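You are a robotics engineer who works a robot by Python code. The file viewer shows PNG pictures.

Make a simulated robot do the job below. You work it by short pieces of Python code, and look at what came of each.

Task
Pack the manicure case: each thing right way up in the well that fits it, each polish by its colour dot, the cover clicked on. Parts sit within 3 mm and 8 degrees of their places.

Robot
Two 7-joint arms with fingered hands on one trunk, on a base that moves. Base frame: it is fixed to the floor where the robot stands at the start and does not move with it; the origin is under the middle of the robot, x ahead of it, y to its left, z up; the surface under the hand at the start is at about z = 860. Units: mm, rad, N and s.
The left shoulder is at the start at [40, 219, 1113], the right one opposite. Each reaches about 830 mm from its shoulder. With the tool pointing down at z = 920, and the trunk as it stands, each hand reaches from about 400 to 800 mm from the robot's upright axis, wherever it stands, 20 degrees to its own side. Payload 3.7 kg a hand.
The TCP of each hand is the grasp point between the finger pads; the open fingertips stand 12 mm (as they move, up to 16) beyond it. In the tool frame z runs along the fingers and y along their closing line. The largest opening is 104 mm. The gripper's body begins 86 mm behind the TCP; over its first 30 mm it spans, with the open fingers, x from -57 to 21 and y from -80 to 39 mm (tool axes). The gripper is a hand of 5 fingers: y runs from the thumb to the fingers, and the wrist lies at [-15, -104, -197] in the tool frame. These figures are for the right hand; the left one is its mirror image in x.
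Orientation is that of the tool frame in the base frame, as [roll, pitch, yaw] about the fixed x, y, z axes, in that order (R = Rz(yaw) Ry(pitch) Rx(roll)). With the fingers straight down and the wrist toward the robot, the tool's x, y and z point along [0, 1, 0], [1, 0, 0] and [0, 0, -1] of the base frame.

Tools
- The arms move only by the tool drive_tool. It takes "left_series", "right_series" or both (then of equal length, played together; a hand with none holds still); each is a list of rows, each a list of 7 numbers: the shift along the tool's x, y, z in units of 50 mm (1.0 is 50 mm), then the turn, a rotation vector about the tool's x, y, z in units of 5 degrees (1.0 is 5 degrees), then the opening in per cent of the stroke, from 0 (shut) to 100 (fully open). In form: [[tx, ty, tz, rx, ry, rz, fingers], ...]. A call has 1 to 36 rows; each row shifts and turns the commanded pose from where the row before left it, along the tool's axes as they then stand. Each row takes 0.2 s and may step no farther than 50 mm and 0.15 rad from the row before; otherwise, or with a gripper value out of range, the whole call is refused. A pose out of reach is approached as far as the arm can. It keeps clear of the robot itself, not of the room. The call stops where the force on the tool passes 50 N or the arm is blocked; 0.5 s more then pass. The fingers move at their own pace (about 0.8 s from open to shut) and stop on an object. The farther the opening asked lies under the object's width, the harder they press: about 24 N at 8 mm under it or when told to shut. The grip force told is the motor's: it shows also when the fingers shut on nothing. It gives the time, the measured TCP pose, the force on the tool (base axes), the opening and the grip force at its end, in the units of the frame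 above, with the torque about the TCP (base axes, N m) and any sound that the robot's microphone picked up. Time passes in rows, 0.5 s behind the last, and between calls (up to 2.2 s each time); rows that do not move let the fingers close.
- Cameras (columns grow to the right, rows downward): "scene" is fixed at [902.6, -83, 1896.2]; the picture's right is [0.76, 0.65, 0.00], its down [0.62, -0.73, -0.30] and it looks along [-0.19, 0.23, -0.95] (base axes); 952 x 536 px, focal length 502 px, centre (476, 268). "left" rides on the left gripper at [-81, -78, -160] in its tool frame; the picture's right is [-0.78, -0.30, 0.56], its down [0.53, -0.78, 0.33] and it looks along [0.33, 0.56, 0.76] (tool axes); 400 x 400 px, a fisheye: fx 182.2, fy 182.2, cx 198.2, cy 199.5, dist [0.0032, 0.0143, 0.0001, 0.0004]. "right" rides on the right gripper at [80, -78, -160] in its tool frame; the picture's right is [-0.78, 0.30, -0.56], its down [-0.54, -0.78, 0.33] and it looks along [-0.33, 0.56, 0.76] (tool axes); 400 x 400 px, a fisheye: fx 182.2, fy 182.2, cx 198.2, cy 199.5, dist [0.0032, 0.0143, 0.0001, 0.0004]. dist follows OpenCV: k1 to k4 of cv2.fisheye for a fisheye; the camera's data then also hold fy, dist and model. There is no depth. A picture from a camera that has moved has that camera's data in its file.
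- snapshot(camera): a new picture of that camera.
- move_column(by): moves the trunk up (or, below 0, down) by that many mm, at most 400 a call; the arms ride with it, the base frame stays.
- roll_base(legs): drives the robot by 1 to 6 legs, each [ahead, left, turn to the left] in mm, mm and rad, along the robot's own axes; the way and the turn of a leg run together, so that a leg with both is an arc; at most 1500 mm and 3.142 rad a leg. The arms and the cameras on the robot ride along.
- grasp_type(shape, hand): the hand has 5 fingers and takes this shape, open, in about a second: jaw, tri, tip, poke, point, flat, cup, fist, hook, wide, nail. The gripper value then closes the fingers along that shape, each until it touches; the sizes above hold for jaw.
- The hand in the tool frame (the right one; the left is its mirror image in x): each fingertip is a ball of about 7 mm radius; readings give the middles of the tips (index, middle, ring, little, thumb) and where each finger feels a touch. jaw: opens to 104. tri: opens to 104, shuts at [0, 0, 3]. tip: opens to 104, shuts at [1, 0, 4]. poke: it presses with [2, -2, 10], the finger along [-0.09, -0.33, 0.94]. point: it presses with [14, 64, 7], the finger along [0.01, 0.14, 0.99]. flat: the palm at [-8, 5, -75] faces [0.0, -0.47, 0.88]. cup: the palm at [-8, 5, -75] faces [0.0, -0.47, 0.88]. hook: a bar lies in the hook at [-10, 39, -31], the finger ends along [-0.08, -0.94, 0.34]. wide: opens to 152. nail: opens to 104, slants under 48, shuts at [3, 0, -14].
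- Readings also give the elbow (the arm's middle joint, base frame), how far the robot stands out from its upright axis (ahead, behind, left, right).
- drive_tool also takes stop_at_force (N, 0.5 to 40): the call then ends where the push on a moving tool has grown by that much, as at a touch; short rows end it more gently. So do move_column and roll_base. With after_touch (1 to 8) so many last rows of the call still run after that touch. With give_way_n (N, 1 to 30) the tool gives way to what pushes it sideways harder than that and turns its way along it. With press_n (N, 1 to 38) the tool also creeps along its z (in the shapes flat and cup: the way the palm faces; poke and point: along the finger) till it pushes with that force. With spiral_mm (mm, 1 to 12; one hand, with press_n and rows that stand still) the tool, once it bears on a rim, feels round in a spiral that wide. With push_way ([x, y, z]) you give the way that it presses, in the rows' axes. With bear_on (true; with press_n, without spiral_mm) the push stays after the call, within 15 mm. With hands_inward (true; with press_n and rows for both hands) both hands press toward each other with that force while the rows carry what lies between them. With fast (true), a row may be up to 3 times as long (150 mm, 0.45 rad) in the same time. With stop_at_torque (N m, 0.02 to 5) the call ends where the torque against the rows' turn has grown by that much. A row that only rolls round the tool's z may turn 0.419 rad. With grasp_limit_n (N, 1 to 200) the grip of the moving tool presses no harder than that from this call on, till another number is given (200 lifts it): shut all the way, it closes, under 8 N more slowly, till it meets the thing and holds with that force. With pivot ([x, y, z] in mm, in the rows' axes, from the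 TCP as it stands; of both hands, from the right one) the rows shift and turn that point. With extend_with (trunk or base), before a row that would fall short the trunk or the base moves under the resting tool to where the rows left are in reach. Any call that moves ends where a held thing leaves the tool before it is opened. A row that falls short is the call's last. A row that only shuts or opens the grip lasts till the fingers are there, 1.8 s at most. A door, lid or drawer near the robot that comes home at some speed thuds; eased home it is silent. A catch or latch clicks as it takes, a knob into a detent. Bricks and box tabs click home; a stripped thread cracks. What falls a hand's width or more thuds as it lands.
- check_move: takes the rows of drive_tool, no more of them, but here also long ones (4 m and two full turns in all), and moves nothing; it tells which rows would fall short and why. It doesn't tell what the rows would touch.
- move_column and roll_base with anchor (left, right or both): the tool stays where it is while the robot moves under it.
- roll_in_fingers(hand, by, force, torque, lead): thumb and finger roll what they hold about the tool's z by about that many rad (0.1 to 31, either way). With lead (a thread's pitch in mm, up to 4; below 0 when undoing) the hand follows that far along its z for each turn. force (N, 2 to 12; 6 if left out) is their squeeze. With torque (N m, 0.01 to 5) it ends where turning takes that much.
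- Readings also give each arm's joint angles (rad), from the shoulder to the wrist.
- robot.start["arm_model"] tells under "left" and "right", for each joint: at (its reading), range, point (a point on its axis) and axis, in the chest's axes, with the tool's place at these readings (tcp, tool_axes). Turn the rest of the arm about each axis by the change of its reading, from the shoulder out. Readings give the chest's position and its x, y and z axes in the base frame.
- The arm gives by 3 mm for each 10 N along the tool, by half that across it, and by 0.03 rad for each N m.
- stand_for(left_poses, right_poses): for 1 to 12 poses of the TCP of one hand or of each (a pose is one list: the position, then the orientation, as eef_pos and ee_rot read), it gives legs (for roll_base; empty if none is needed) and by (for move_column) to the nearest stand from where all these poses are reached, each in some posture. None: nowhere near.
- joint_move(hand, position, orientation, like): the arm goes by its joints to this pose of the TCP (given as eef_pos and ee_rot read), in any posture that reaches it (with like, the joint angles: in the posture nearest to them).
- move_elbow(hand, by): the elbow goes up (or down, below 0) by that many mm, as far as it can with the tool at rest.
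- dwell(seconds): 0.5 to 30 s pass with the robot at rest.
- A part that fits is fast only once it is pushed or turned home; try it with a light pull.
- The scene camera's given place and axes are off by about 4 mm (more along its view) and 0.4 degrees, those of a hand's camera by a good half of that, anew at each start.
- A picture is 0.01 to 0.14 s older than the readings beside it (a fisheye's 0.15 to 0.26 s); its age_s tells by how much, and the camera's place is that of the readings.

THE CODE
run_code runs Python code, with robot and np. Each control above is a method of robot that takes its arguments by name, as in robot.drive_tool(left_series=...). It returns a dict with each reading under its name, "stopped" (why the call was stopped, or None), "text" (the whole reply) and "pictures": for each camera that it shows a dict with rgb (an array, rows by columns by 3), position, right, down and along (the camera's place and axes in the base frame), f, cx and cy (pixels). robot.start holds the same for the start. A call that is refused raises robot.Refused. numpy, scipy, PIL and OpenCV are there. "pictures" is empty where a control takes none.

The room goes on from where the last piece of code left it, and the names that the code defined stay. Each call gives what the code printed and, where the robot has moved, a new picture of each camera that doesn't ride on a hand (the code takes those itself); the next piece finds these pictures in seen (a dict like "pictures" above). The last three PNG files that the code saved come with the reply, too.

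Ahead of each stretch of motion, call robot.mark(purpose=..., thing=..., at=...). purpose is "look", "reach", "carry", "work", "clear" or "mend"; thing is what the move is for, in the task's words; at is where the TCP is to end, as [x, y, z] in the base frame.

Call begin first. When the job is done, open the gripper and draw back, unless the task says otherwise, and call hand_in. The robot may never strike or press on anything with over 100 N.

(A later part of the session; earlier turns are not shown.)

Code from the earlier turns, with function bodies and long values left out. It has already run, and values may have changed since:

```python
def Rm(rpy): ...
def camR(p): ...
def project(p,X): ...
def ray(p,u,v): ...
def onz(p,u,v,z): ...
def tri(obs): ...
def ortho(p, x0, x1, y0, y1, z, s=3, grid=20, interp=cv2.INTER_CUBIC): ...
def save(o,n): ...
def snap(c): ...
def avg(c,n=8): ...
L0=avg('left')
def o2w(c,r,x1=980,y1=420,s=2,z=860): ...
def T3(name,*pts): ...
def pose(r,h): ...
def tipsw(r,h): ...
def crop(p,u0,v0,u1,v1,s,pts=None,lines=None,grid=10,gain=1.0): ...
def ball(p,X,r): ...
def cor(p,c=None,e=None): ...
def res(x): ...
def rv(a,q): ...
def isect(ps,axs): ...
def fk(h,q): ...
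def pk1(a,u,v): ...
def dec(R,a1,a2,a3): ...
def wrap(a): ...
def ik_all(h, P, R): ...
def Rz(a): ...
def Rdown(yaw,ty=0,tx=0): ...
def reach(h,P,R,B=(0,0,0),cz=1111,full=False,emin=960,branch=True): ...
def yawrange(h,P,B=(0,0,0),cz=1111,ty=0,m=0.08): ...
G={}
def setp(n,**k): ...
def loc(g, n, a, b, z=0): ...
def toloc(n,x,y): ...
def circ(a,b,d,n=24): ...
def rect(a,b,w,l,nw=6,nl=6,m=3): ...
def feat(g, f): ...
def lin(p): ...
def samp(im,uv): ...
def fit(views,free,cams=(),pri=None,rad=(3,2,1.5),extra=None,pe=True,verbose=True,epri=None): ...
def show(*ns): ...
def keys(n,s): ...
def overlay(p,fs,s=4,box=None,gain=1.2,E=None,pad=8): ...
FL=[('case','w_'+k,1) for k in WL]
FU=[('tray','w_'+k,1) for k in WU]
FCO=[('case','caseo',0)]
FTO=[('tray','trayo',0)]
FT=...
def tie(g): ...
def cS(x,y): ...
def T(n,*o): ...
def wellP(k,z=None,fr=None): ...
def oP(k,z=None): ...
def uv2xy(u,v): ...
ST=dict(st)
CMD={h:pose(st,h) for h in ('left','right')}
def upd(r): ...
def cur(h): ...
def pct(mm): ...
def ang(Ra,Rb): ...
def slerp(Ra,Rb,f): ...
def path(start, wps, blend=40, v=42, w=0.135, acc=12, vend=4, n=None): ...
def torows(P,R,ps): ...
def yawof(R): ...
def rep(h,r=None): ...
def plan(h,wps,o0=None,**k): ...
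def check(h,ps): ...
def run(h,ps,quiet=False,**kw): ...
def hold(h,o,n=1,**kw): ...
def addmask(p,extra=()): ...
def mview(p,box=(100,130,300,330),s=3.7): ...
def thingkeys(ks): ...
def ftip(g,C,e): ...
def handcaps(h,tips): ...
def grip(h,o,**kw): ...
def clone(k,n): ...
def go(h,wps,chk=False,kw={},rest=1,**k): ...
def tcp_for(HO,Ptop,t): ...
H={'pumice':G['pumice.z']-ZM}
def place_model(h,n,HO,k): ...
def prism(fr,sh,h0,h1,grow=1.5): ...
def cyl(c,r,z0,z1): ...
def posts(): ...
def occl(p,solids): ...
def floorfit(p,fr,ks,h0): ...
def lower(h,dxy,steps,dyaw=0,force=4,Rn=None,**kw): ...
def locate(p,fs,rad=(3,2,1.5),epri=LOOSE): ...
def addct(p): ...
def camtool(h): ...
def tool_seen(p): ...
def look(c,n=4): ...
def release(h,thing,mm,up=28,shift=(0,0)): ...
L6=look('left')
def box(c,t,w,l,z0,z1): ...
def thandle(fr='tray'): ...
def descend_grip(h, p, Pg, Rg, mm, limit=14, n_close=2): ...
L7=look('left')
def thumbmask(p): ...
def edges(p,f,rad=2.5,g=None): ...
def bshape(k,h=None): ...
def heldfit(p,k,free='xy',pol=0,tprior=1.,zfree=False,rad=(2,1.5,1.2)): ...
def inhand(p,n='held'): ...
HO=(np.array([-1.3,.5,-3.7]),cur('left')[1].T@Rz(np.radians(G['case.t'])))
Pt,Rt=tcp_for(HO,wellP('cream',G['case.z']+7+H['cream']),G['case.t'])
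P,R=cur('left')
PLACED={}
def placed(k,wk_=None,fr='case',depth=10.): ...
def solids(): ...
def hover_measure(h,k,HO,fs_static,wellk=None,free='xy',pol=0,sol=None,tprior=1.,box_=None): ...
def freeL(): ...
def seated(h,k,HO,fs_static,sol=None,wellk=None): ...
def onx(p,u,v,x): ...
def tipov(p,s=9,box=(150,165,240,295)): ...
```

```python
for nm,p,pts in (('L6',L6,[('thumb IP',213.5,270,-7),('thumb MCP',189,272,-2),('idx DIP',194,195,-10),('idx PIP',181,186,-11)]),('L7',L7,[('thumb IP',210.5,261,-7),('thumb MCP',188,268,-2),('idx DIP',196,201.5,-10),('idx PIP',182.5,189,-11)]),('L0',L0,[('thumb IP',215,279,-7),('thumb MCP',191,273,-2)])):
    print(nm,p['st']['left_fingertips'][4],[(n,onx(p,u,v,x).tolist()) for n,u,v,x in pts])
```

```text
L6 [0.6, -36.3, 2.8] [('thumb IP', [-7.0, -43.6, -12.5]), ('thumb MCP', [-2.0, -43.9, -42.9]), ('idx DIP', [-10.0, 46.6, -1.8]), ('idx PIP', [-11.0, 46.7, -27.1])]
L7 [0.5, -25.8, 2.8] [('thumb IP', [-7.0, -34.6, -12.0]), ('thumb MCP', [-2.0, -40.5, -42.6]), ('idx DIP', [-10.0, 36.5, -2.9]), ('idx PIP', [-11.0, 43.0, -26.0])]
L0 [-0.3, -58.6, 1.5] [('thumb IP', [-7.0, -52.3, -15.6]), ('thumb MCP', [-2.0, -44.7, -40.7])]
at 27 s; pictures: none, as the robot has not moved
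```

```python
def fingerpts(half,shape,m=1,Rr=None):
    # half: tip centre to grip centre. returns pts (tool frame), radii
    segs=[];t=-half
    ch=[np.array([0,t,3.]),np.array([0,max(.88*t-12,-52),-12.]),np.array([0,.33*t-32,-42.6]),np.array([0,-26,-90.])];rr=[7,8,11,15]
    segs.append((ch,rr))
    for x in ((9.2,-9.2) if shape=='tri' else (0.5,)):
        y=half if (Rr is None or shape!='tri') else np.sqrt(max((Rr+6)**2-x*x,0))+(half-Rr-6)
        segs.append(([np.array([x*m,y,4.]),np.array([(x*.9+1)*m,y+9,-9]),np.array([(x*.7+3*np.sign(x+1))*m,.4*y+33,-29]),np.array([11*m*np.sign(x+1),28,-72])],[7,7.5,8.5,10]))
    for x,zz in ([(-10,-40)] if shape!='tri' else [])+[(-27,-42),(-42,-50)]:
        segs.append(([np.array([x*m,26,-75.]),np.array([x*m,22,zz]),np.array([x*m,0,zz]),np.array([x*m*.9,-7,zz-18])],[10,9,8,7]))
    P=[];R=[]
    for ch,rr in segs:
        for i in range(len(ch)-1):
            for f in np.linspace(0,1,6): P.append(ch[i]*(1-f)+ch[i+1]*f);R.append(rr[i]*(1-f)+rr[i+1]*f)
    return np.array(P),np.array(R)
def sdf(X,o):
    # o=(cx,cy,ztop,yaw,w,l or None)
    d=X[...,:2]-o[:2]
    if o[5] is None: h=np.linalg.norm(d,axis=-1)-o[4]/2
    else:
        t=np.radians(o[3]);b=np.abs(d[...,0]*np.cos(t)+d[...,1]*np.sin(t))-o[5]/2;a=np.abs(-d[...,0]*np.sin(t)+d[...,1]*np.cos(t))-o[4]/2
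        h=np.hypot(np.maximum(a,0),np.maximum(b,0))+np.minimum(np.maximum(a,b),0)
    v=X[...,2]-o[2];return np.hypot(np.maximum(h,0),np.maximum(v,0))+np.minimum(np.maximum(h,v),0)
TOP={'buffer':14,'brush':17,'pads':17.5,'gold1':14,'gold2':14,'cream':17,'pumice':12,'tips':16,'wax':16.5}
SZ={'buffer':(88.5,24),'brush':(70,27),'pads':(51,None),'gold1':(28.5,None),'gold2':(28.5,None),'cream':(42.5,None),'pumice':(58,36),'tips':(39,39),'wax':(35.6,None)}
OB={k:(G['w_'+k+'.b'],G['w_'+k+'.a'],TOP[k],0,*SZ[k]) for k in TOP}
PO=[(b,a,25,0,10,None) for a in(-102.5,102.5) for b in(-61.5,61.5)]+[(0,a,25,0,12,None) for a in(-102,102)]+[(0,102,46,0,6,None),(0,-102,46,0,10.5,None)]
def clear_tab(k,shape,m,raise_,gd=5.):
    w,l=SZ[k];opts=[]
    if l is None: opts=[(y,0,w) for y in range(-180,180,5)]
    else:
        mo={'buffer':20,'brush':14,'tips':4}[k]
        opts=[(y,o,l) for y in(0,180) for o in range(-mo,mo+1,2)]
        if k!='buffer': opts+=[(y,0,w) for y in(90,-90)]
    res={j:[] for j in list(OB)+['post']}
    for y,o,ww in opts:
        P,R=fingerpts(ww/2+7+2.5,shape,m,w/2 if l is None else None)
        zt=(TOP[k]-gd if k!='brush' else 4.5)+4+raise_
        X=np.array([OB[k][0],OB[k][1]+o,zt])+P@Rdown(y).T
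        for j in OB: res[j].append((sdf(X,OB[j])-R).min())
        res['post'].append(min((sdf(X,q)-R).min() for q in PO))
    return opts,{j:np.array(v) for j,v in res.items()}
import itertools
REM=['buffer','brush','pads','gold1','gold2','tips','wax']
TAB={(k,s):clear_tab(k,s,-1 if k=='buffer' else 1,2 if k!='brush' else 4) for k in REM for s in('tri','tip')}
def best(k,s,have):
    opts,t=TAB[k,s];c=np.min([t[j] for j in have]+[t['post']],0);y=np.array([o[0] for o in opts]);ok=(y>=-45)&(y<=120)
    c2=np.where(ok,np.minimum(c,5)-.03*np.abs([o[1] for o in opts])-.001*abs(y-30),-99);i=c2.argmax();return round(c[i],1),opts[i][:2]
for s in ('tri','tip'):
    out=[]
    for perm in itertools.permutations(REM):
        have=['cream','pumice'];rr=[]
        for k in perm: rr.append((k,)+best(k,s,have));have.append(k)
        out.append((min(r[1] for r in rr)+.05*sum(min(r[1],5) for r in rr),rr))
    out.sort(key=lambda o:-o[0]);print(s)
    for o in out[:3]+[o for o in out if o[1][0][0]=='buffer'][:3]: print(round(o[0],1),[(a,float(b),c) for a,b,c in o[1]])
```

```text
tri
3.0 [('wax', 5.4, (95, 0)), ('tips', 20.0, (0, 0)), ('gold1', 5.2, (45, 0)), ('pads', 5.4, (55, 0)), ('buffer', 2.9, (0, -14)), ('gold2', 5.5, (25, 0)), ('brush', 1.5, (0, 14))]
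3.0 [('wax', 5.4, (95, 0)), ('tips', 20.0, (0, 0)), ('gold1', 5.2, (45, 0)), ('pads', 5.4, (55, 0)), ('gold2', 5.9, (25, 0)), ('buffer', 2.9, (0, -14)), ('brush', 1.5, (0, 14))]
3.0 [('wax', 5.4, (95, 0)), ('tips', 20.0, (0, 0)), ('gold1', 5.2, (45, 0)), ('pads', 5.4, (55, 0)), ('gold2', 5.9, (25, 0)), ('brush', 1.5, (0, 14)), ('buffer', 2.9, (0, -14))]
2.4 [('buffer', 32.6, (0, 0)), ('wax', 5.4, (95, 0)), ('tips', 20.0, (0, 0)), ('gold1', 6.5, (65, 0)), ('pads', 1.0, (60, 0)), ('gold2', 5.5, (25, 0)), ('brush', 1.5, (0, 14))]
2.4 [('buffer', 32.6, (0, 0)), ('wax', 5.4, (95, 0)), ('tips', 20.0, (0, 0)), ('gold1', 6.5, (65, 0)), ('gold2', 5.5, (25, 0)), ('brush', 1.5, (0, 14)), ('pads', 1.0, (60, 0))]
2.4 [('buffer', 32.6, (0, 0)), ('wax', 5.4, (95, 0)), ('tips', 20.0, (0, 0)), ('gold1', 6.5, (65, 0)), ('gold2', 5.5, (25, 0)), ('pads', 1.0, (60, 0)), ('brush', 1.5, (0, 14))]
tip
4.3 [('buffer', 32.6, (0, 0)), ('brush', 2.7, (0, 14)), ('gold1', 5.6, (45, 0)), ('pads', 6.0, (55, 0)), ('gold2', 4.7, (30, 0)), ('tips', 5.5, (0, 0)), ('wax', 6.7, (40, 0))]
4.3 [('buffer', 32.6, (0, 0)), ('brush', 2.7, (0, 14)), ('gold1', 5.6, (45, 0)), ('pads', 6.0, (55, 0)), ('gold2', 4.7, (30, 0)), ('wax', 6.7, (40, 0)), ('tips', 5.5, (0, 0))]
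4.3 [('buffer', 32.6, (0, 0)), ('brush', 2.7, (0, 14)), ('gold1', 5.6, (45, 0)), ('pads', 6.0, (55, 0)), ('tips', 5.5, (0, 0)), ('gold2', 4.7, (30, 0)), ('wax', 6.7, (40, 0))]
4.3 [('buffer', 32.6, (0, 0)), ('brush', 2.7, (0, 14)), ('gold1', 5.6, (45, 0)), ('pads', 6.0, (55, 0)), ('gold2', 4.7, (30, 0)), ('tips', 5.5, (0, 0)), ('wax', 6.7, (40, 0))]
4.3 [('buffer', 32.6, (0, 0)), ('brush', 2.7, (0, 14)), ('gold1', 5.6, (45, 0)), ('pads', 6.0, (55, 0)), ('gold2', 4.7, (30, 0)), ('wax', 6.7, (40, 0)), ('tips', 5.5, (0, 0))]
4.3 [('buffer', 32.6, (0, 0)), ('brush', 2.7, (0, 14)), ('gold1', 5.6, (45, 0)), ('pads', 6.0, (55, 0)), ('tips', 5.5, (0, 0)), ('gold2', 4.7, (30, 0)), ('wax', 6.7, (40, 0))]
at 27 s; pictures: none, as the robot has not moved
```

```python
def handcaps(h,tips):
    tips=np.array(tips,float);m=1 if h=='right' else -1;C=[]
    t=tips[4];b=np.array([1*m,-24,-90.]);mid=np.array([0,t[1]*.2-26,-64]);j1=np.array([0,max(t[1]*.33-32,-45),-42]);j2=np.array([1.5*m,max(t[1]*.88-12,-52.5),-13])
    C+=[(b,mid,16),(mid,j1,12),(j1,j2,8.5),(j2,t,7.8)]
    for i,x in enumerate([11,-10,-29,-47]):
        t=tips[i];k=np.array([x*m,26,-80.])
        if t[2]<-35: p1=np.array([x*m*.9,24,-45.]);p2=np.array([t[0],2,-42.])
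        else: p1=np.array([(x*m+t[0])/2,t[1]*.4+32,-29]);p2=np.array([t[0],t[1]+(9 if t[1]<42 else 3),-9+t[2]*.3])
        C+=[(k,p1,9.5),(p1,p2,8),(p2,t,7.3)]
    return C
release('left','cream jar',51,up=32);placed('cream')
Rb0=Rdown(G['buffer.t']-180)
robot.mark(purpose='reach',thing='buffer block',at=oP('buffer',G['buffer.z']-1.5).tolist())
P,R=cur('left')
go('left',[(P+[0,0,35],R),(oP('buffer',960)+[15,15,0],Rb0,pct(40)),(oP('buffer',925),Rb0)],blend=[30,30],chk=True)
L10=look('left');occl(L10,solids()+[thandle()])
clone('buffer','held');fsS=freeL()+FU+FTO
q=locate(L10,fsS+[FT['buffer']]);L10['e']=q['e'];print(q['e'].round(1),tool_seen(L10)[0],cur('left')[0])
save(overlay(L10,fsS+[FT[k] for k in ['buffer','gold1','pumiceP','creamP']],3.2,box=(0,0,400,400),gain=1.4),'a.png')
```

```text
left t=28.9 P [615.  196.3 926.9] yaw -16.1 err [0.  1.1 0.6] [-0.11  0.03 -0.  ] F [0.7, -0.2, -0.6] open 51.3 grip 0.0 | stopped: None
    left joints allow a turn about the tool's z of: [1.396, -2.094]
left t=31.9 P [488.3 100.9 924.2] yaw -83.2 err [ 0.  -0.8 -0.8] [ 0.45  0.34 -0.21] F [0.1, 0.2, -0.2] open 40.7 grip 0.0 | stopped: None
    left joints allow a turn about the tool's z of: [2.269, -3.491]
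[ 0.4  0.4  1.9 -2.4  1.4 -2.8] [489.1971687  102.52538008 928.34700616] [488.3 100.9 924.2]
at 32 s; pictures: scene, a.png
```

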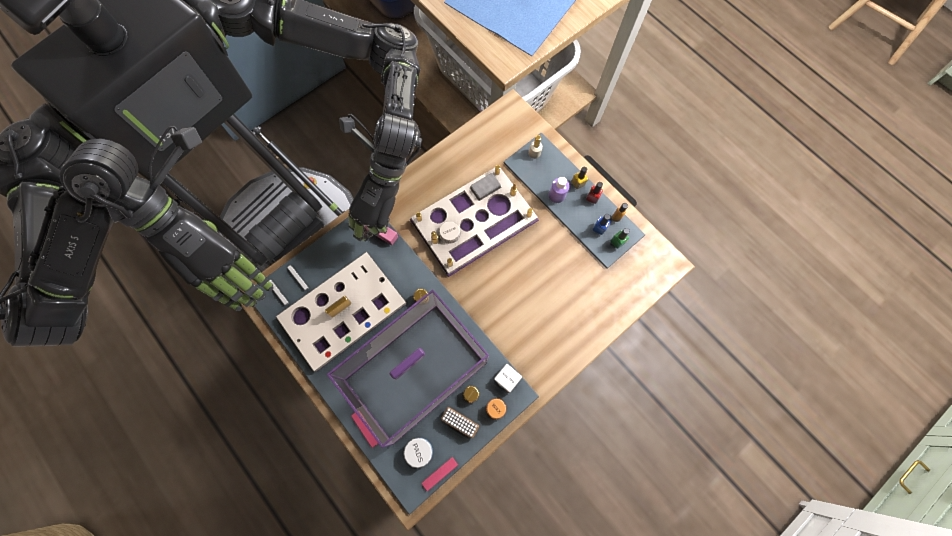

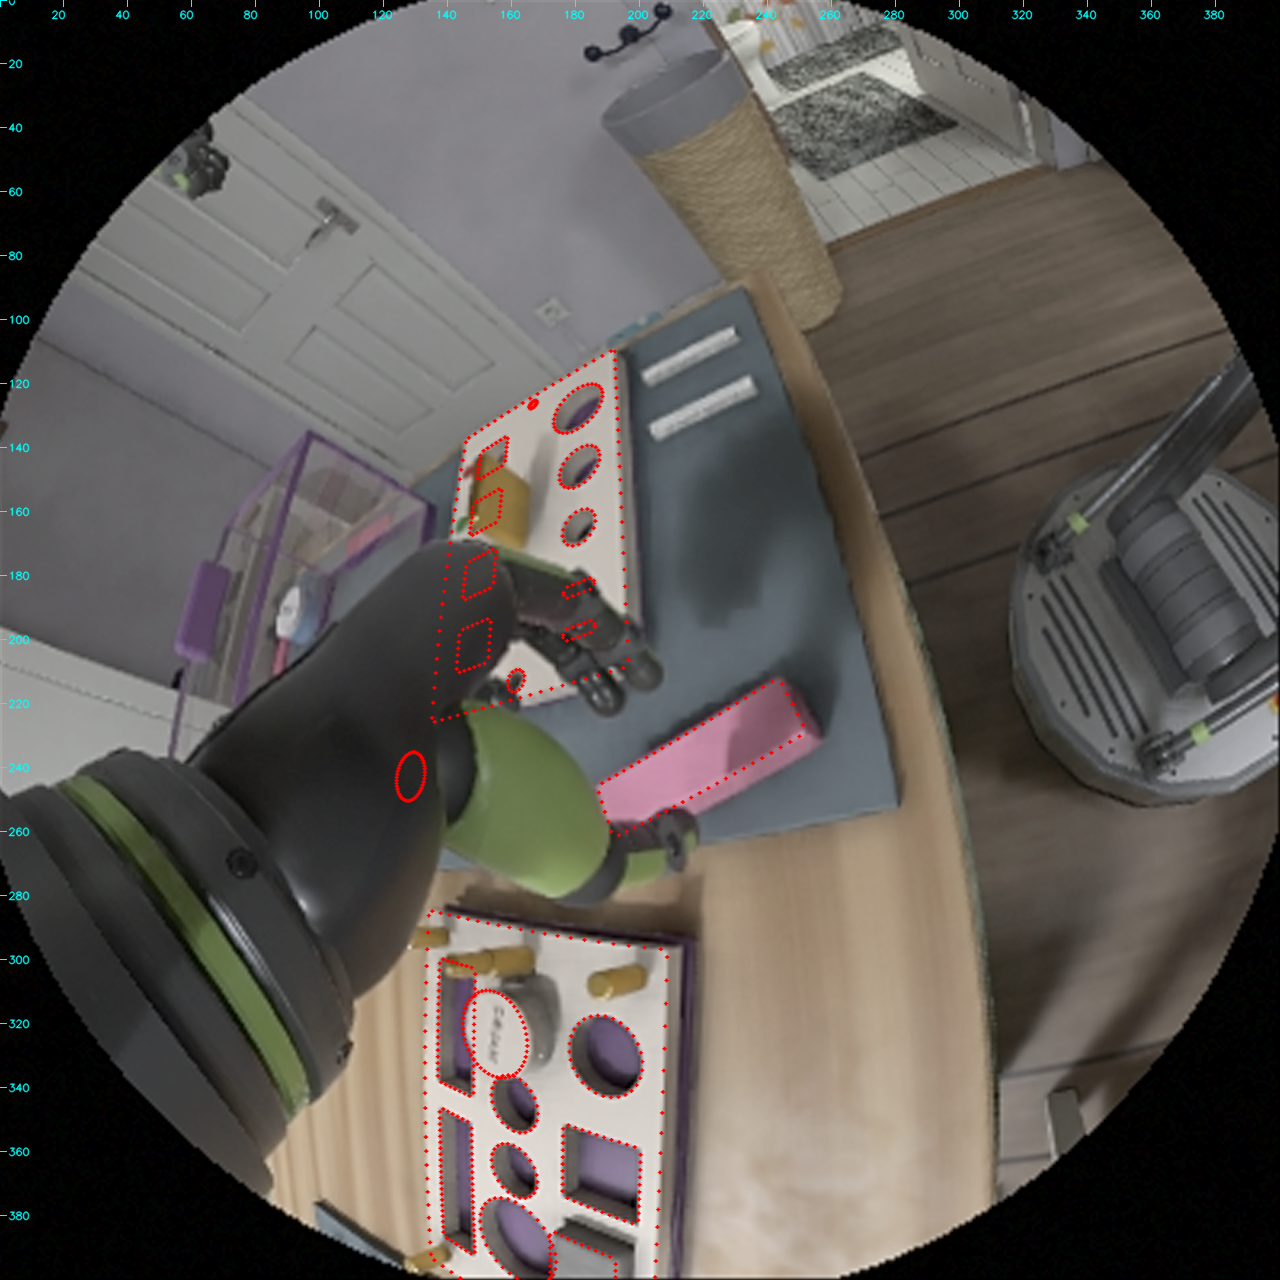

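```python
def best_pose(p):
    P,R=tool_seen(p);b=dict(p);b['e']=np.zeros(6);P2=(tool_seen(b)[0]+pose(p['st'],p['cam'])[0])/2
    return np.r_[.7*P[:2]+.3*P2[:2],P2[2]+ZOFF[p['cam']]],R
ZOFF={'left':0.,'right':0.}
def descend_grip(h,p,Pg,Rg,mm,limit=14,n_close=2,v=20):
    Ps,Rs=best_pose(p);CMD[h]=cur(h);P,R=CMD[h];Q=P+(Pg-Ps);Rq=Rg@Rs.T@R
    ps=plan(h,[(np.r_[Q[:2],Q[2]+.55*(P[2]-Q[2])],Rq),(Q,Rq)],blend=10,v=v,acc=7,vend=2);ps+=[ps[-1]]+[(Q,Rq,pct(mm))]*n_close
    r=run(h,ps,grasp_limit_n=limit);print('   tips',ST[h+'_fingertips']);return r
Pg=oP('buffer',G['buffer.z']-1.5)+Rb0@[0,.5,0]
descend_grip('left',L10,Pg,Rb0,24-11)
L11=look('left');occl(L11,solids()+[thandle()]);L11['e']=locate(L11,fsS)['e'];print(L11['e'].round(1),tool_seen(L11)[0],Pg)
clone('buffer','held');fs=heldfit(L11,'buffer','xyt',pol=(-1,.3,0),tprior=2);show('buffer')
print(inhand(L11)[0],inhand(L11,'heldB')[0],G['held.t']-180-yawof(tool_seen(L11)[1]))
save(overlay(L11,fs,10,gain=1.4),'a.png')
```

```text
left t=34.3 P [489.2  99.3 890.5] yaw -82.9 err [ 1.4 -0.8 -0.3] [-0.34  0.04 -0.02] F [-0.9, 0.1, -0.2] open 21.2 grip 14.2 | stopped: None
    left_mean force: [-0.22, 0.06, -0.19]
    left_touch: [[-9.1, 12.1, 4.4], [7.5, 12.3, 3.3], -, -, [1.1, -12.6, 3.5]]
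    right_mean force: [-0.06, -0.16, 0.31]
    left joints allow a turn about the tool's z of: [2.443, -3.316]
   tips [[-9.1, 17.5, 3.6], [7.2, 17.4, 3.3], [25.3, -6.6, -61.7], [36.6, -6.7, -67.0], [0.4, -18.3, 2.9]]
[ 1.5  1.6  2.3 -1.   0.3  0.7] [488.24871951  99.47797051 891.18140824] [488.31283518 101.17970501 891.39602689]
  edge points [30, 14]
held x=488.2(0.4) y=101.0(0.1) z=892.9(0.0) t=96.8(0.3)
heldB x=488.9(0.3) y=100.3(0.2) z=892.9(0.0) t=96.8(0.3)
buffer x=488.3(0.5) y=101.7(0.4) z=892.9(1.0) t=97.0(0.1)
[ 0.16125852 -1.51803963 -1.72567248] [ 0.73664631 -0.74702508 -1.72190693] -0.2904454726830892
at 34 s; pictures: scene, a.png
```

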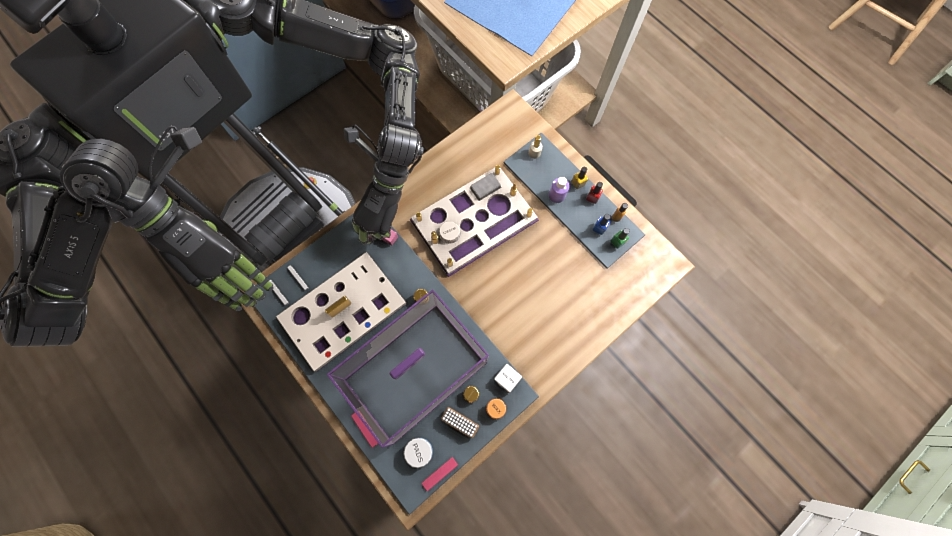

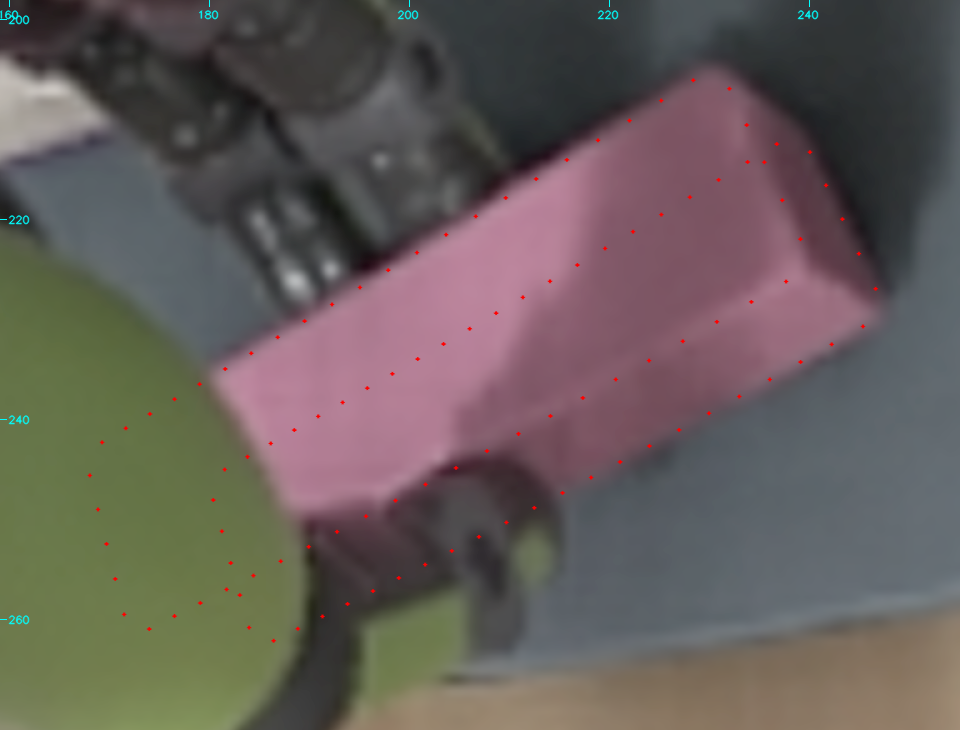

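```python
P,R=tool_seen(L11);HO=(np.array([.3,-.9,-1.7]),R.T@Rz(np.radians(G['held.t']-180)))
Pt,Rt=tcp_for(HO,wellP('buffer',G['case.z']+7+H['buffer']),G['case.t'])
robot.mark(purpose='carry',thing='buffer block',at=(Pt-[0,0,17]).tolist())
P,R=cur('left')
go('left',[(np.r_[P[:2],972],R),(np.r_[Pt[:2],972],Rt),(Pt,Rt)],blend=[50,30],chk=True,vend=2,rest=2)
L12=hover_measure('left','buffer',HO,freeL(),free='xyt',pol=0)
```

```text
left t=37.8 P [689.1 286.4 911.9] yaw -16.0 err [-3.   0.4  1.7] [0.23 0.02 0.03] F [-0.3, 1.1, -0.5] open 21.2 grip 14.2 | stopped: None
    left_mean force: [-0.27, -0.22, -0.02]
    left_touch: [[-9.1, 12.2, 4.2], [7.6, 12.3, 3.3], -, -, [-0.3, -12.4, 3.1]]
    right_mean force: [0.13, 0.26, -0.08]
    left joints allow a turn about the tool's z of: [0.524, -1.571]
  edge points [25, 14]
held x=688.4(0.2) y=288.6(0.6) z=912.7(0.0) t=-15.8(0.4)
heldB x=688.4(0.2) y=288.2(0.3) z=912.7(0.0) t=-15.8(0.4)
view err [-1.7 -0.7 -1.3 -0.3 -0.3  0.4] tool [688.8 287.2 911. ]
well [691.3 286.6 880.8] | to go: by grip model [ 3.3  -1.22] by top [ 2.95 -2.08] by bottom [ 2.9  -1.63] | bottom above rim 7.9 yaw model -16.3 seen -15.8
at 38 s; pictures: scene, a.png
```

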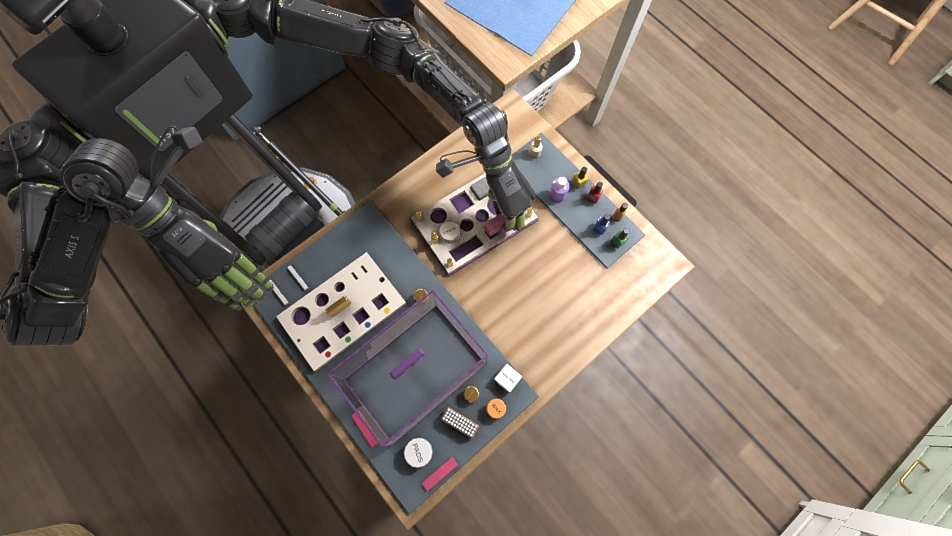

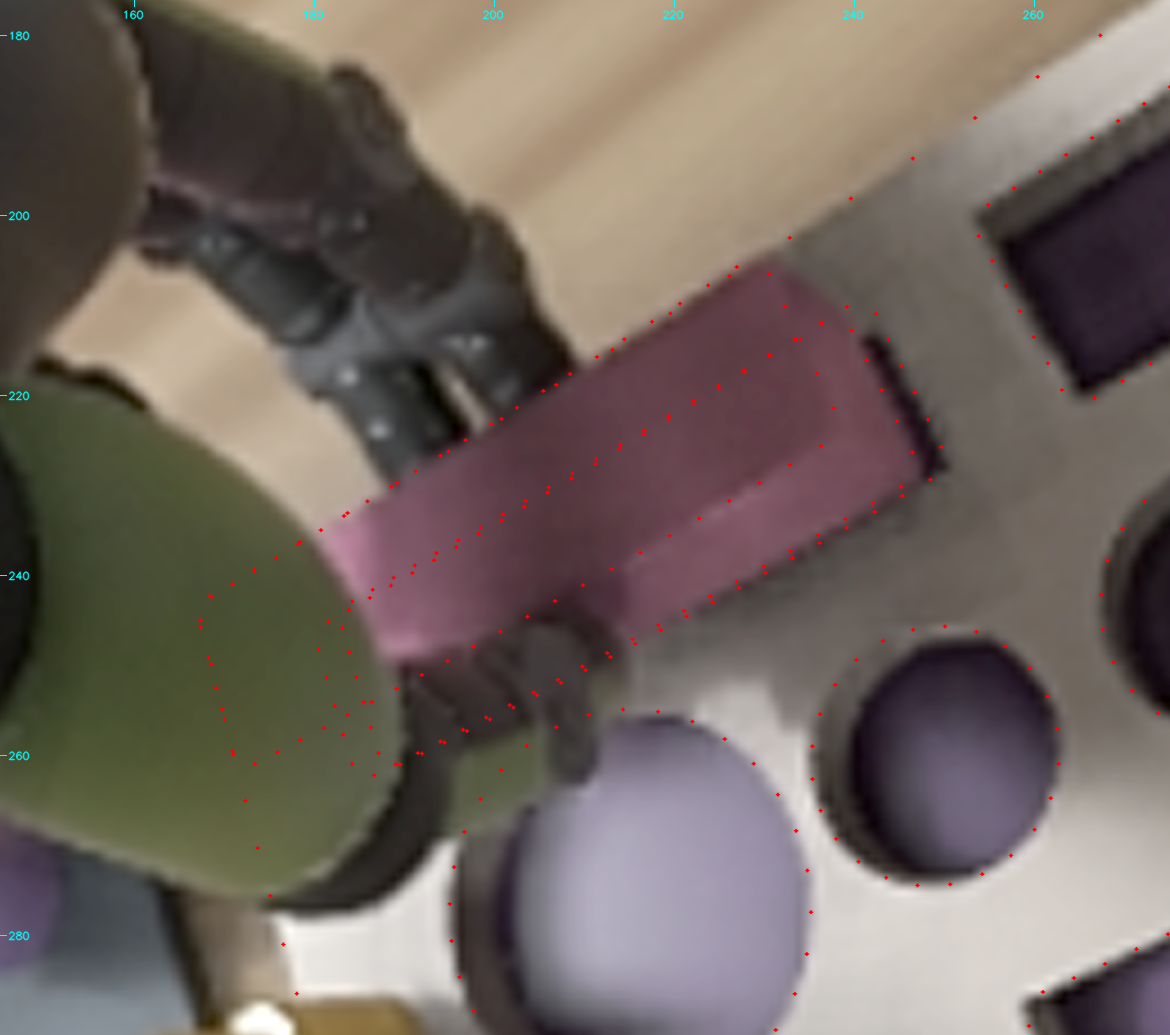

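```python
r=lower('left',(3.0,-1.5),[1,1.5,2,2.5,3,3,3,2],dyaw=-.3)
L13=seated('left','buffer',HO,[f for f in freeL() if f[1]!='w_buffer'])
```

```text
left t=40.0 P [692.9 286.1 892.2] yaw -16.1 err [ 0.8  1.2 -1.7] [-0.04  0.07  0.19] F [0.6, -0.9, -0.3] open 21.4 grip 14.3 | stopped: None
    left_touch: [[-9.4, 11.7, 3.2], [7.6, 12.7, 4.0], -, -, [0.0, -12.8, 2.9]]
    left joints allow a turn about the tool's z of: [0.524, -1.571]
bottom below rim 9.2 off [ 0.5 -0.6]
at 40 s; pictures: scene, a.png
```

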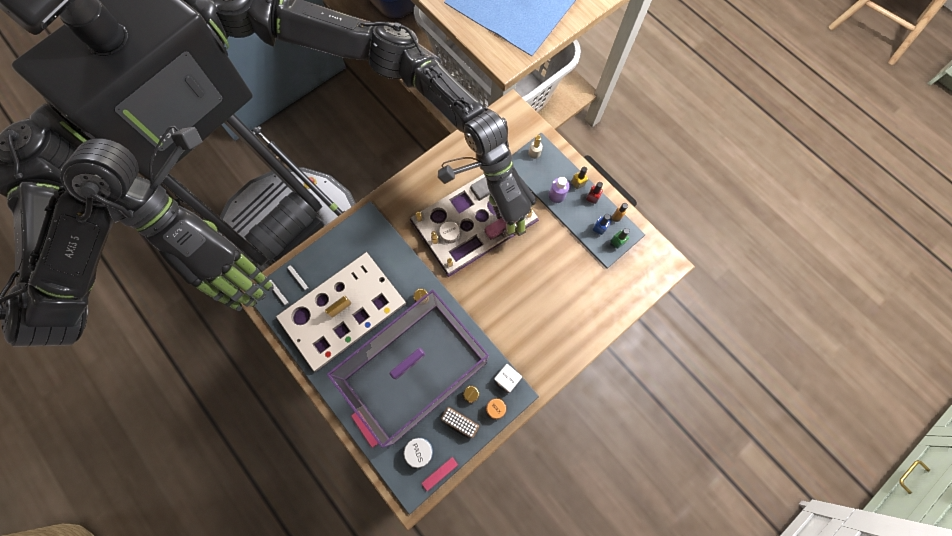

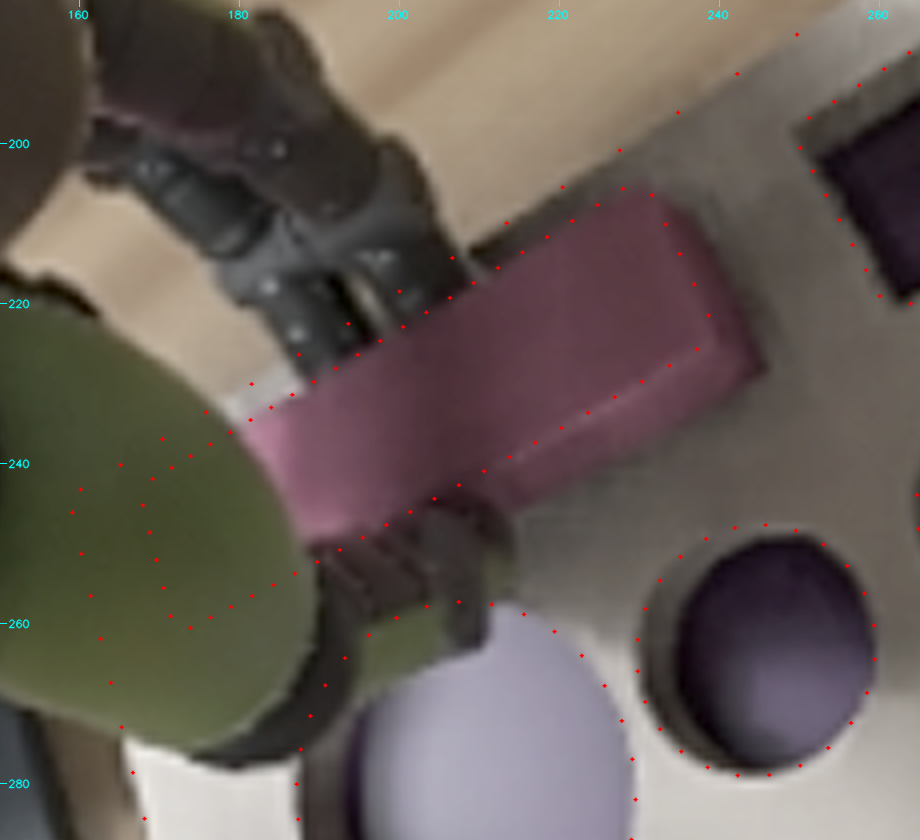

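```python
CMD['left']=cur('left');P,R=CMD['left'];o=pct(33);Q=np.array([400,250,1060.])
robot.mark(purpose='clear',thing='buffer block',at=Q.tolist())
ps=[(P,R,o)]+path((P,R,o),[(P+[0,0,85],R,o),(Q,Rdown(-25),o)],blend=50)
ps+=[ps[-1]]*2
print(check('left',ps));run('left',ps);placed('buffer')
print(ST['left_elbow'],ST['stands out'])
L14=look('left');S2=look('scene')
save(overlay(L14,freeL()+FU+[FT[k] for k in ['pumiceP','creamP','bufferP']],3.2,box=(0,0,400,400),gain=1.4),'a.png')
save(overlay(S2,freeL()+[FT[k] for k in ['pumiceP','creamP','bufferP']],9),'b.png')
```

```text
every row is in reach
left fingertips at the last pose, as now bent (base frame): [[412.0, 235.0, 1056.0], [419.0, 250.0, 1056.0], [406.0, 276.0, 1125.0], [410.0, 286.0, 1130.0], [384.0, 258.0, 1058.0]]
left t=43.8 P [ 400.1  250.6 1060.1] yaw -24.9 err [0.1 0.6 0.1] [-0.1  -0.49  0.09] F [1.2, -0.5, -0.4] open 33.8 grip 0.0 | stopped: None
    left_mean force: [-0.05, 0.03, 0.31]
    right_mean force: [0.12, -0.01, -0.24]
    left joints allow a turn about the tool's z of: [3.316, -2.793]
[168.2, 510.5, 1098.8] [550.0, 373.0, 587.0, 444.0]
at 44 s; pictures: scene, a.png, b.png
```

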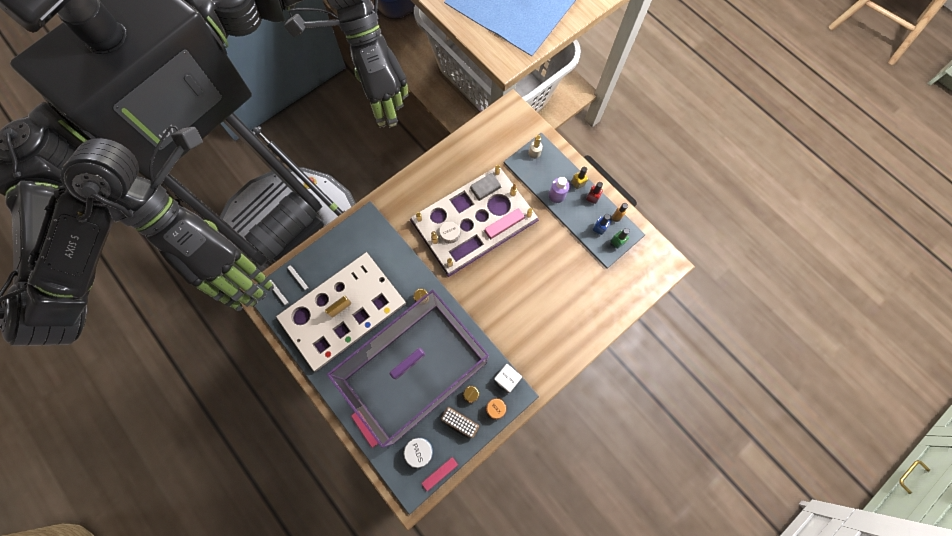

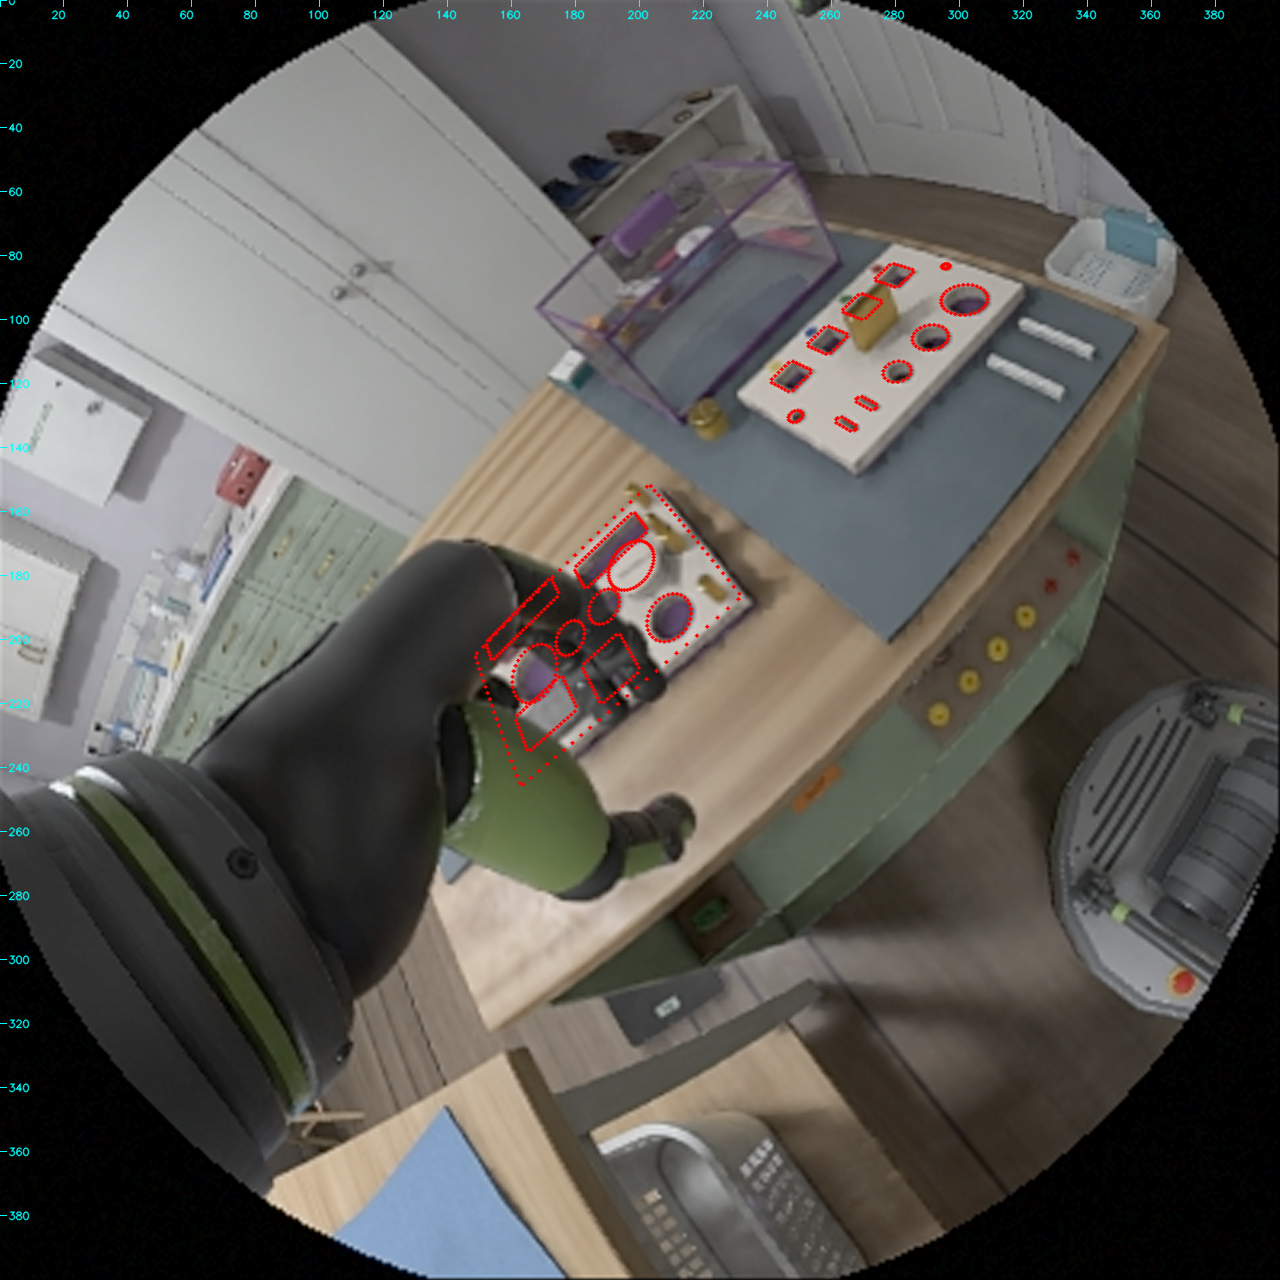

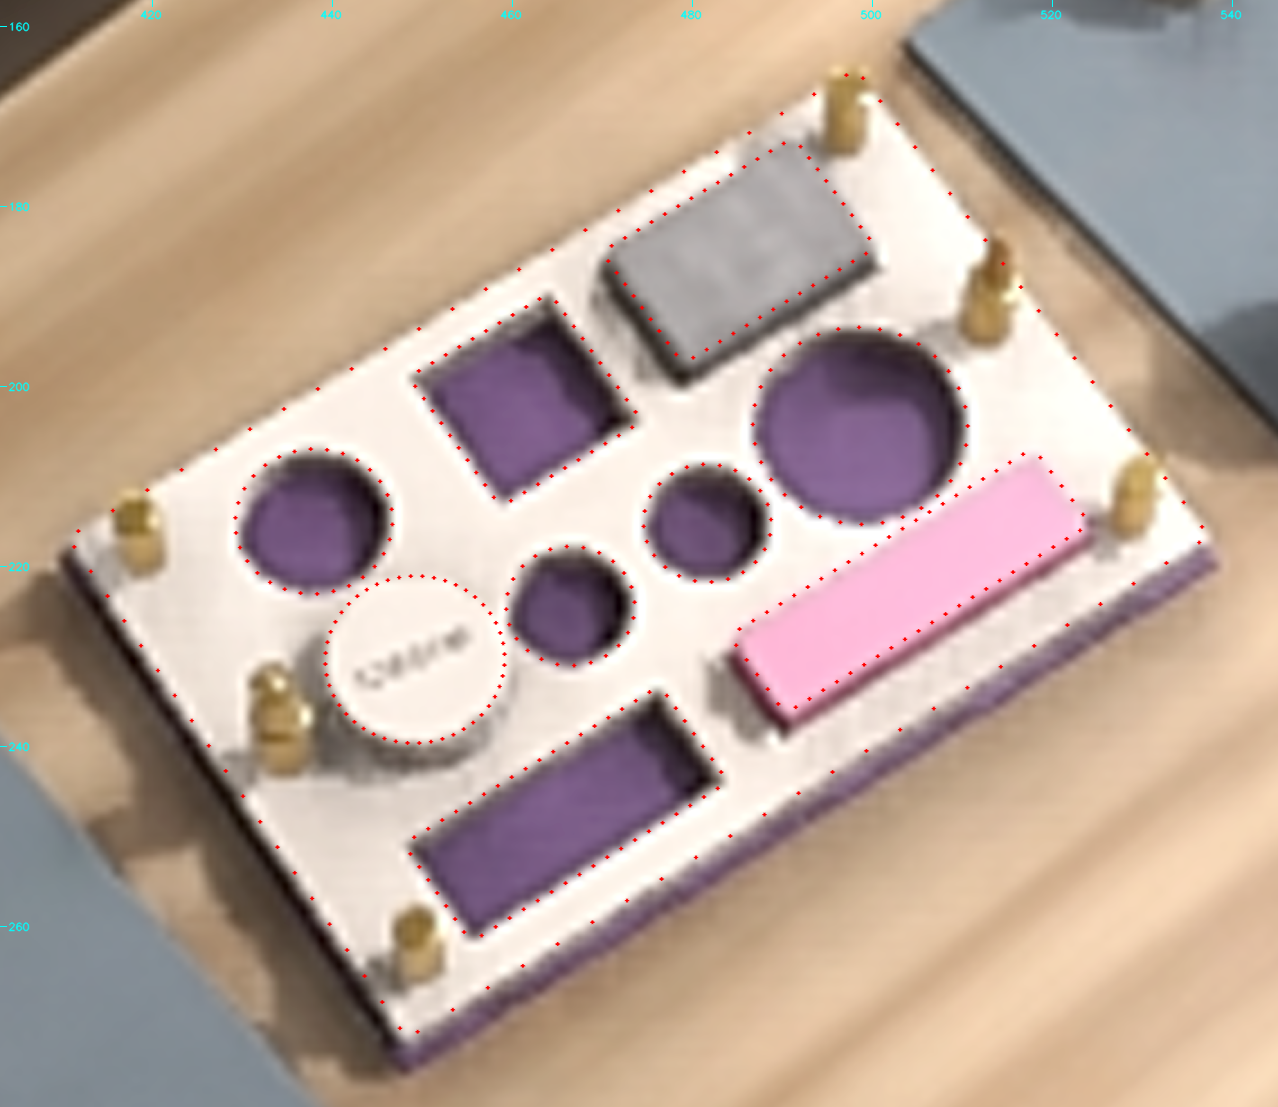

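```python
def legto(B0,B1):
    th=np.radians(B1[2]-B0[2]);d=Rz(-np.radians(B0[2])-th/2)@np.r_[np.array(B1[:2])-B0[:2],0];k=np.sinc(th/2/np.pi)
    return [float(d[0]/k),float(d[1]/k),float(th)]
PARK=np.r_[uv2xy(812,365),1008];print(PARK)
for B in [(72,54,55),(74,66,58),(76,76,62)]:
    print(B,np.round(legto((-.7,0,-.17),B),2))
    for k in ['gold1','gold2','pads','brush','tips','wax']: print(' ',k,yawrange('right',oP(k,890),B,m=.15),yawrange('right',wellP(k,895),B,m=.15))
    for n,P in [('cover',(754,-71,1008)),('cover up',(754,-71,1060)),('park',PARK),('park up',PARK+[0,0,50]),('tray',(556,-76,915)),('trayto',(631,259,975)),('fA',(917,-182,875)),('fB',(753,-213,875))]: print(' ',n,yawrange('right',P,B,m=.15))
```

```text
[ 861.49937465  224.4723312  1008.        ]
(72, 54, 55) [92.95 15.04  0.96]
  gold1 [(-180, 175)] [(-180, -160), (-125, -100), (-80, 175)]
  gold2 [(-90, 75)] [(-180, -110), (-70, 175)]
  pads [(-100, 55)] [(-95, 165)]
  brush [(-85, 60)] [(-180, -100), (-80, 175)]
  tips [(-65, 60)] [(-180, -120), (-60, 175)]
  wax [(-60, 45)] [(-180, -105), (-50, 175)]
  cover [(-145, 130)]
  cover up [(-130, 120)]
  park [(-35, 70)]
  park up [(-30, 60)]
  tray [(-180, -90), (60, 175)]
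  trayto [(-180, -170), (-115, -110), (-70, 175)]
  fA [(-70, 25)]
  fB [(-165, 110)]
(74, 66, 58) [101.61  22.61   1.02]
  gold1 [(-180, 175)] [(-180, -100), (-75, 175)]
  gold2 [(-95, 80)] [(-180, -110), (-65, 175)]
  pads [(-105, 55)] [(-180, -175), (-115, 175)]
  brush [(-90, 60)] [(-180, -95), (-80, 175)]
  tips [(-70, 65)] [(-180, -115), (-55, 175)]
  wax [(-65, 50)] [(-180, -100), (-45, 5), (55, 175)]
  cover [(-145, 130)]
  cover up [(-135, 120)]
  park [(-45, 75)]
  park up [(-40, 70)]
  tray [(-180, -95), (55, 175)]
  trayto [(-180, -165), (-130, -110), (-65, 175)]
  fA [(-70, 25)]
  fB [(-165, 105)]
(76, 76, 62) [110.18  27.11   1.09]
  gold1 [(-180, 175)] [(-180, -95), (-70, 175)]
  gold2 [(-105, 80)] [(-180, -105), (-65, 175)]
  pads [(-105, 55)] [(-180, -155), (-135, -90), (-80, 175)]
  brush [(-95, 60)] [(-180, 175)]
  tips [(-75, 65)] [(-180, -110), (-50, 175)]
  wax [(-70, 50)] [(-180, -100), (-40, -10), (70, 175)]
  cover [(-150, 130)]
  cover up [(-140, 115)]
  park [(-55, 80)]
  park up [(-50, 75)]
  tray [(-180, -100), (50, 60), (85, 85), (95, 100), (110, 175)]
  trayto [(-180, -105), (-75, 175)]
  fA [(-75, 25)]
  fB [(-165, 100)]
at 44 s; pictures: none, as the robot has not moved
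```

```python
robot.mark(purpose='reach',thing='cover',at=[754,-71,1010])
r=upd(robot.roll_base(legs=[legto((-.7,0,-.17),(72,54,55))]));print(r['text'])
R1=look('right')
save(overlay(R1,freeL()+FU+[FT[k] for k in ['pumiceP','creamP','bufferP']],3.2,box=(0,0,400,400),gain=1.2),'a.png')
L15=look('left');save(crop(cor(L15),0,0,400,400,2.5,gain=1.4,grid=0),'b.png')
```

```text
clock: 46.5
left_eef_pos: [105.1, 524.1, 1060.9]
left_ee_rot: [3.134, 0.0, 2.081]
left_wrist_force: [-0.7, -0.2, -0.8]
left_moment: [0.01, 0.03, -0.03]
left_opening: 33.8
left_gripper_force: 0.1
left_shape: tri
left_fingertips: [[-9.3, 23.1, 3.8], [7.9, 23.4, 3.6], [25.4, -7.2, -54.8], [36.5, -8.5, -60.8], [-0.1, -23.5, 1.6]]
left_joint angles: [1.335, 1.201, -0.724, 2.187, 1.536, -1.562, 0.504]
left_elbow: [-241.1, 485.9, 1101.9]
right_eef_pos: [458.4, 361.7, 1143.5]
right_ee_rot: [-3.138, 0.002, 2.515]
right_wrist_force: [-0.2, -0.9, 0.2]
right_moment: [0.01, 0.02, -0.02]
right_opening: 103.9
right_gripper_force: 0.2
right_shape: jaw
right_fingertips: [[5.1, 57.8, 2.8], [-11.1, 58.4, 4.7], [-27.7, 59.7, 0.2], [-42.6, 57.3, -19.0], [-0.3, -58.5, 2.5]]
right_joint angles: [1.681, 0.543, -0.902, 1.826, 1.185, -2.011, 1.04]
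right_elbow: [556.9, 93.7, 1156.6]
trunk travel left (down, up): [-352.0, 120.0]
robot x, y, heading: [76.2, 53.6, 0.942]
stands out: [550.0, 372.0, 587.0, 444.0]
chest position: [74.7, 56.2, 1114.4]
chest axes: [[0.5855, 0.8106, -0.0023], [-0.8106, 0.5855, -0.0009], [0.0006, 0.0024, 1.0]]
at 46 s; pictures: scene, a.png, b.png
```

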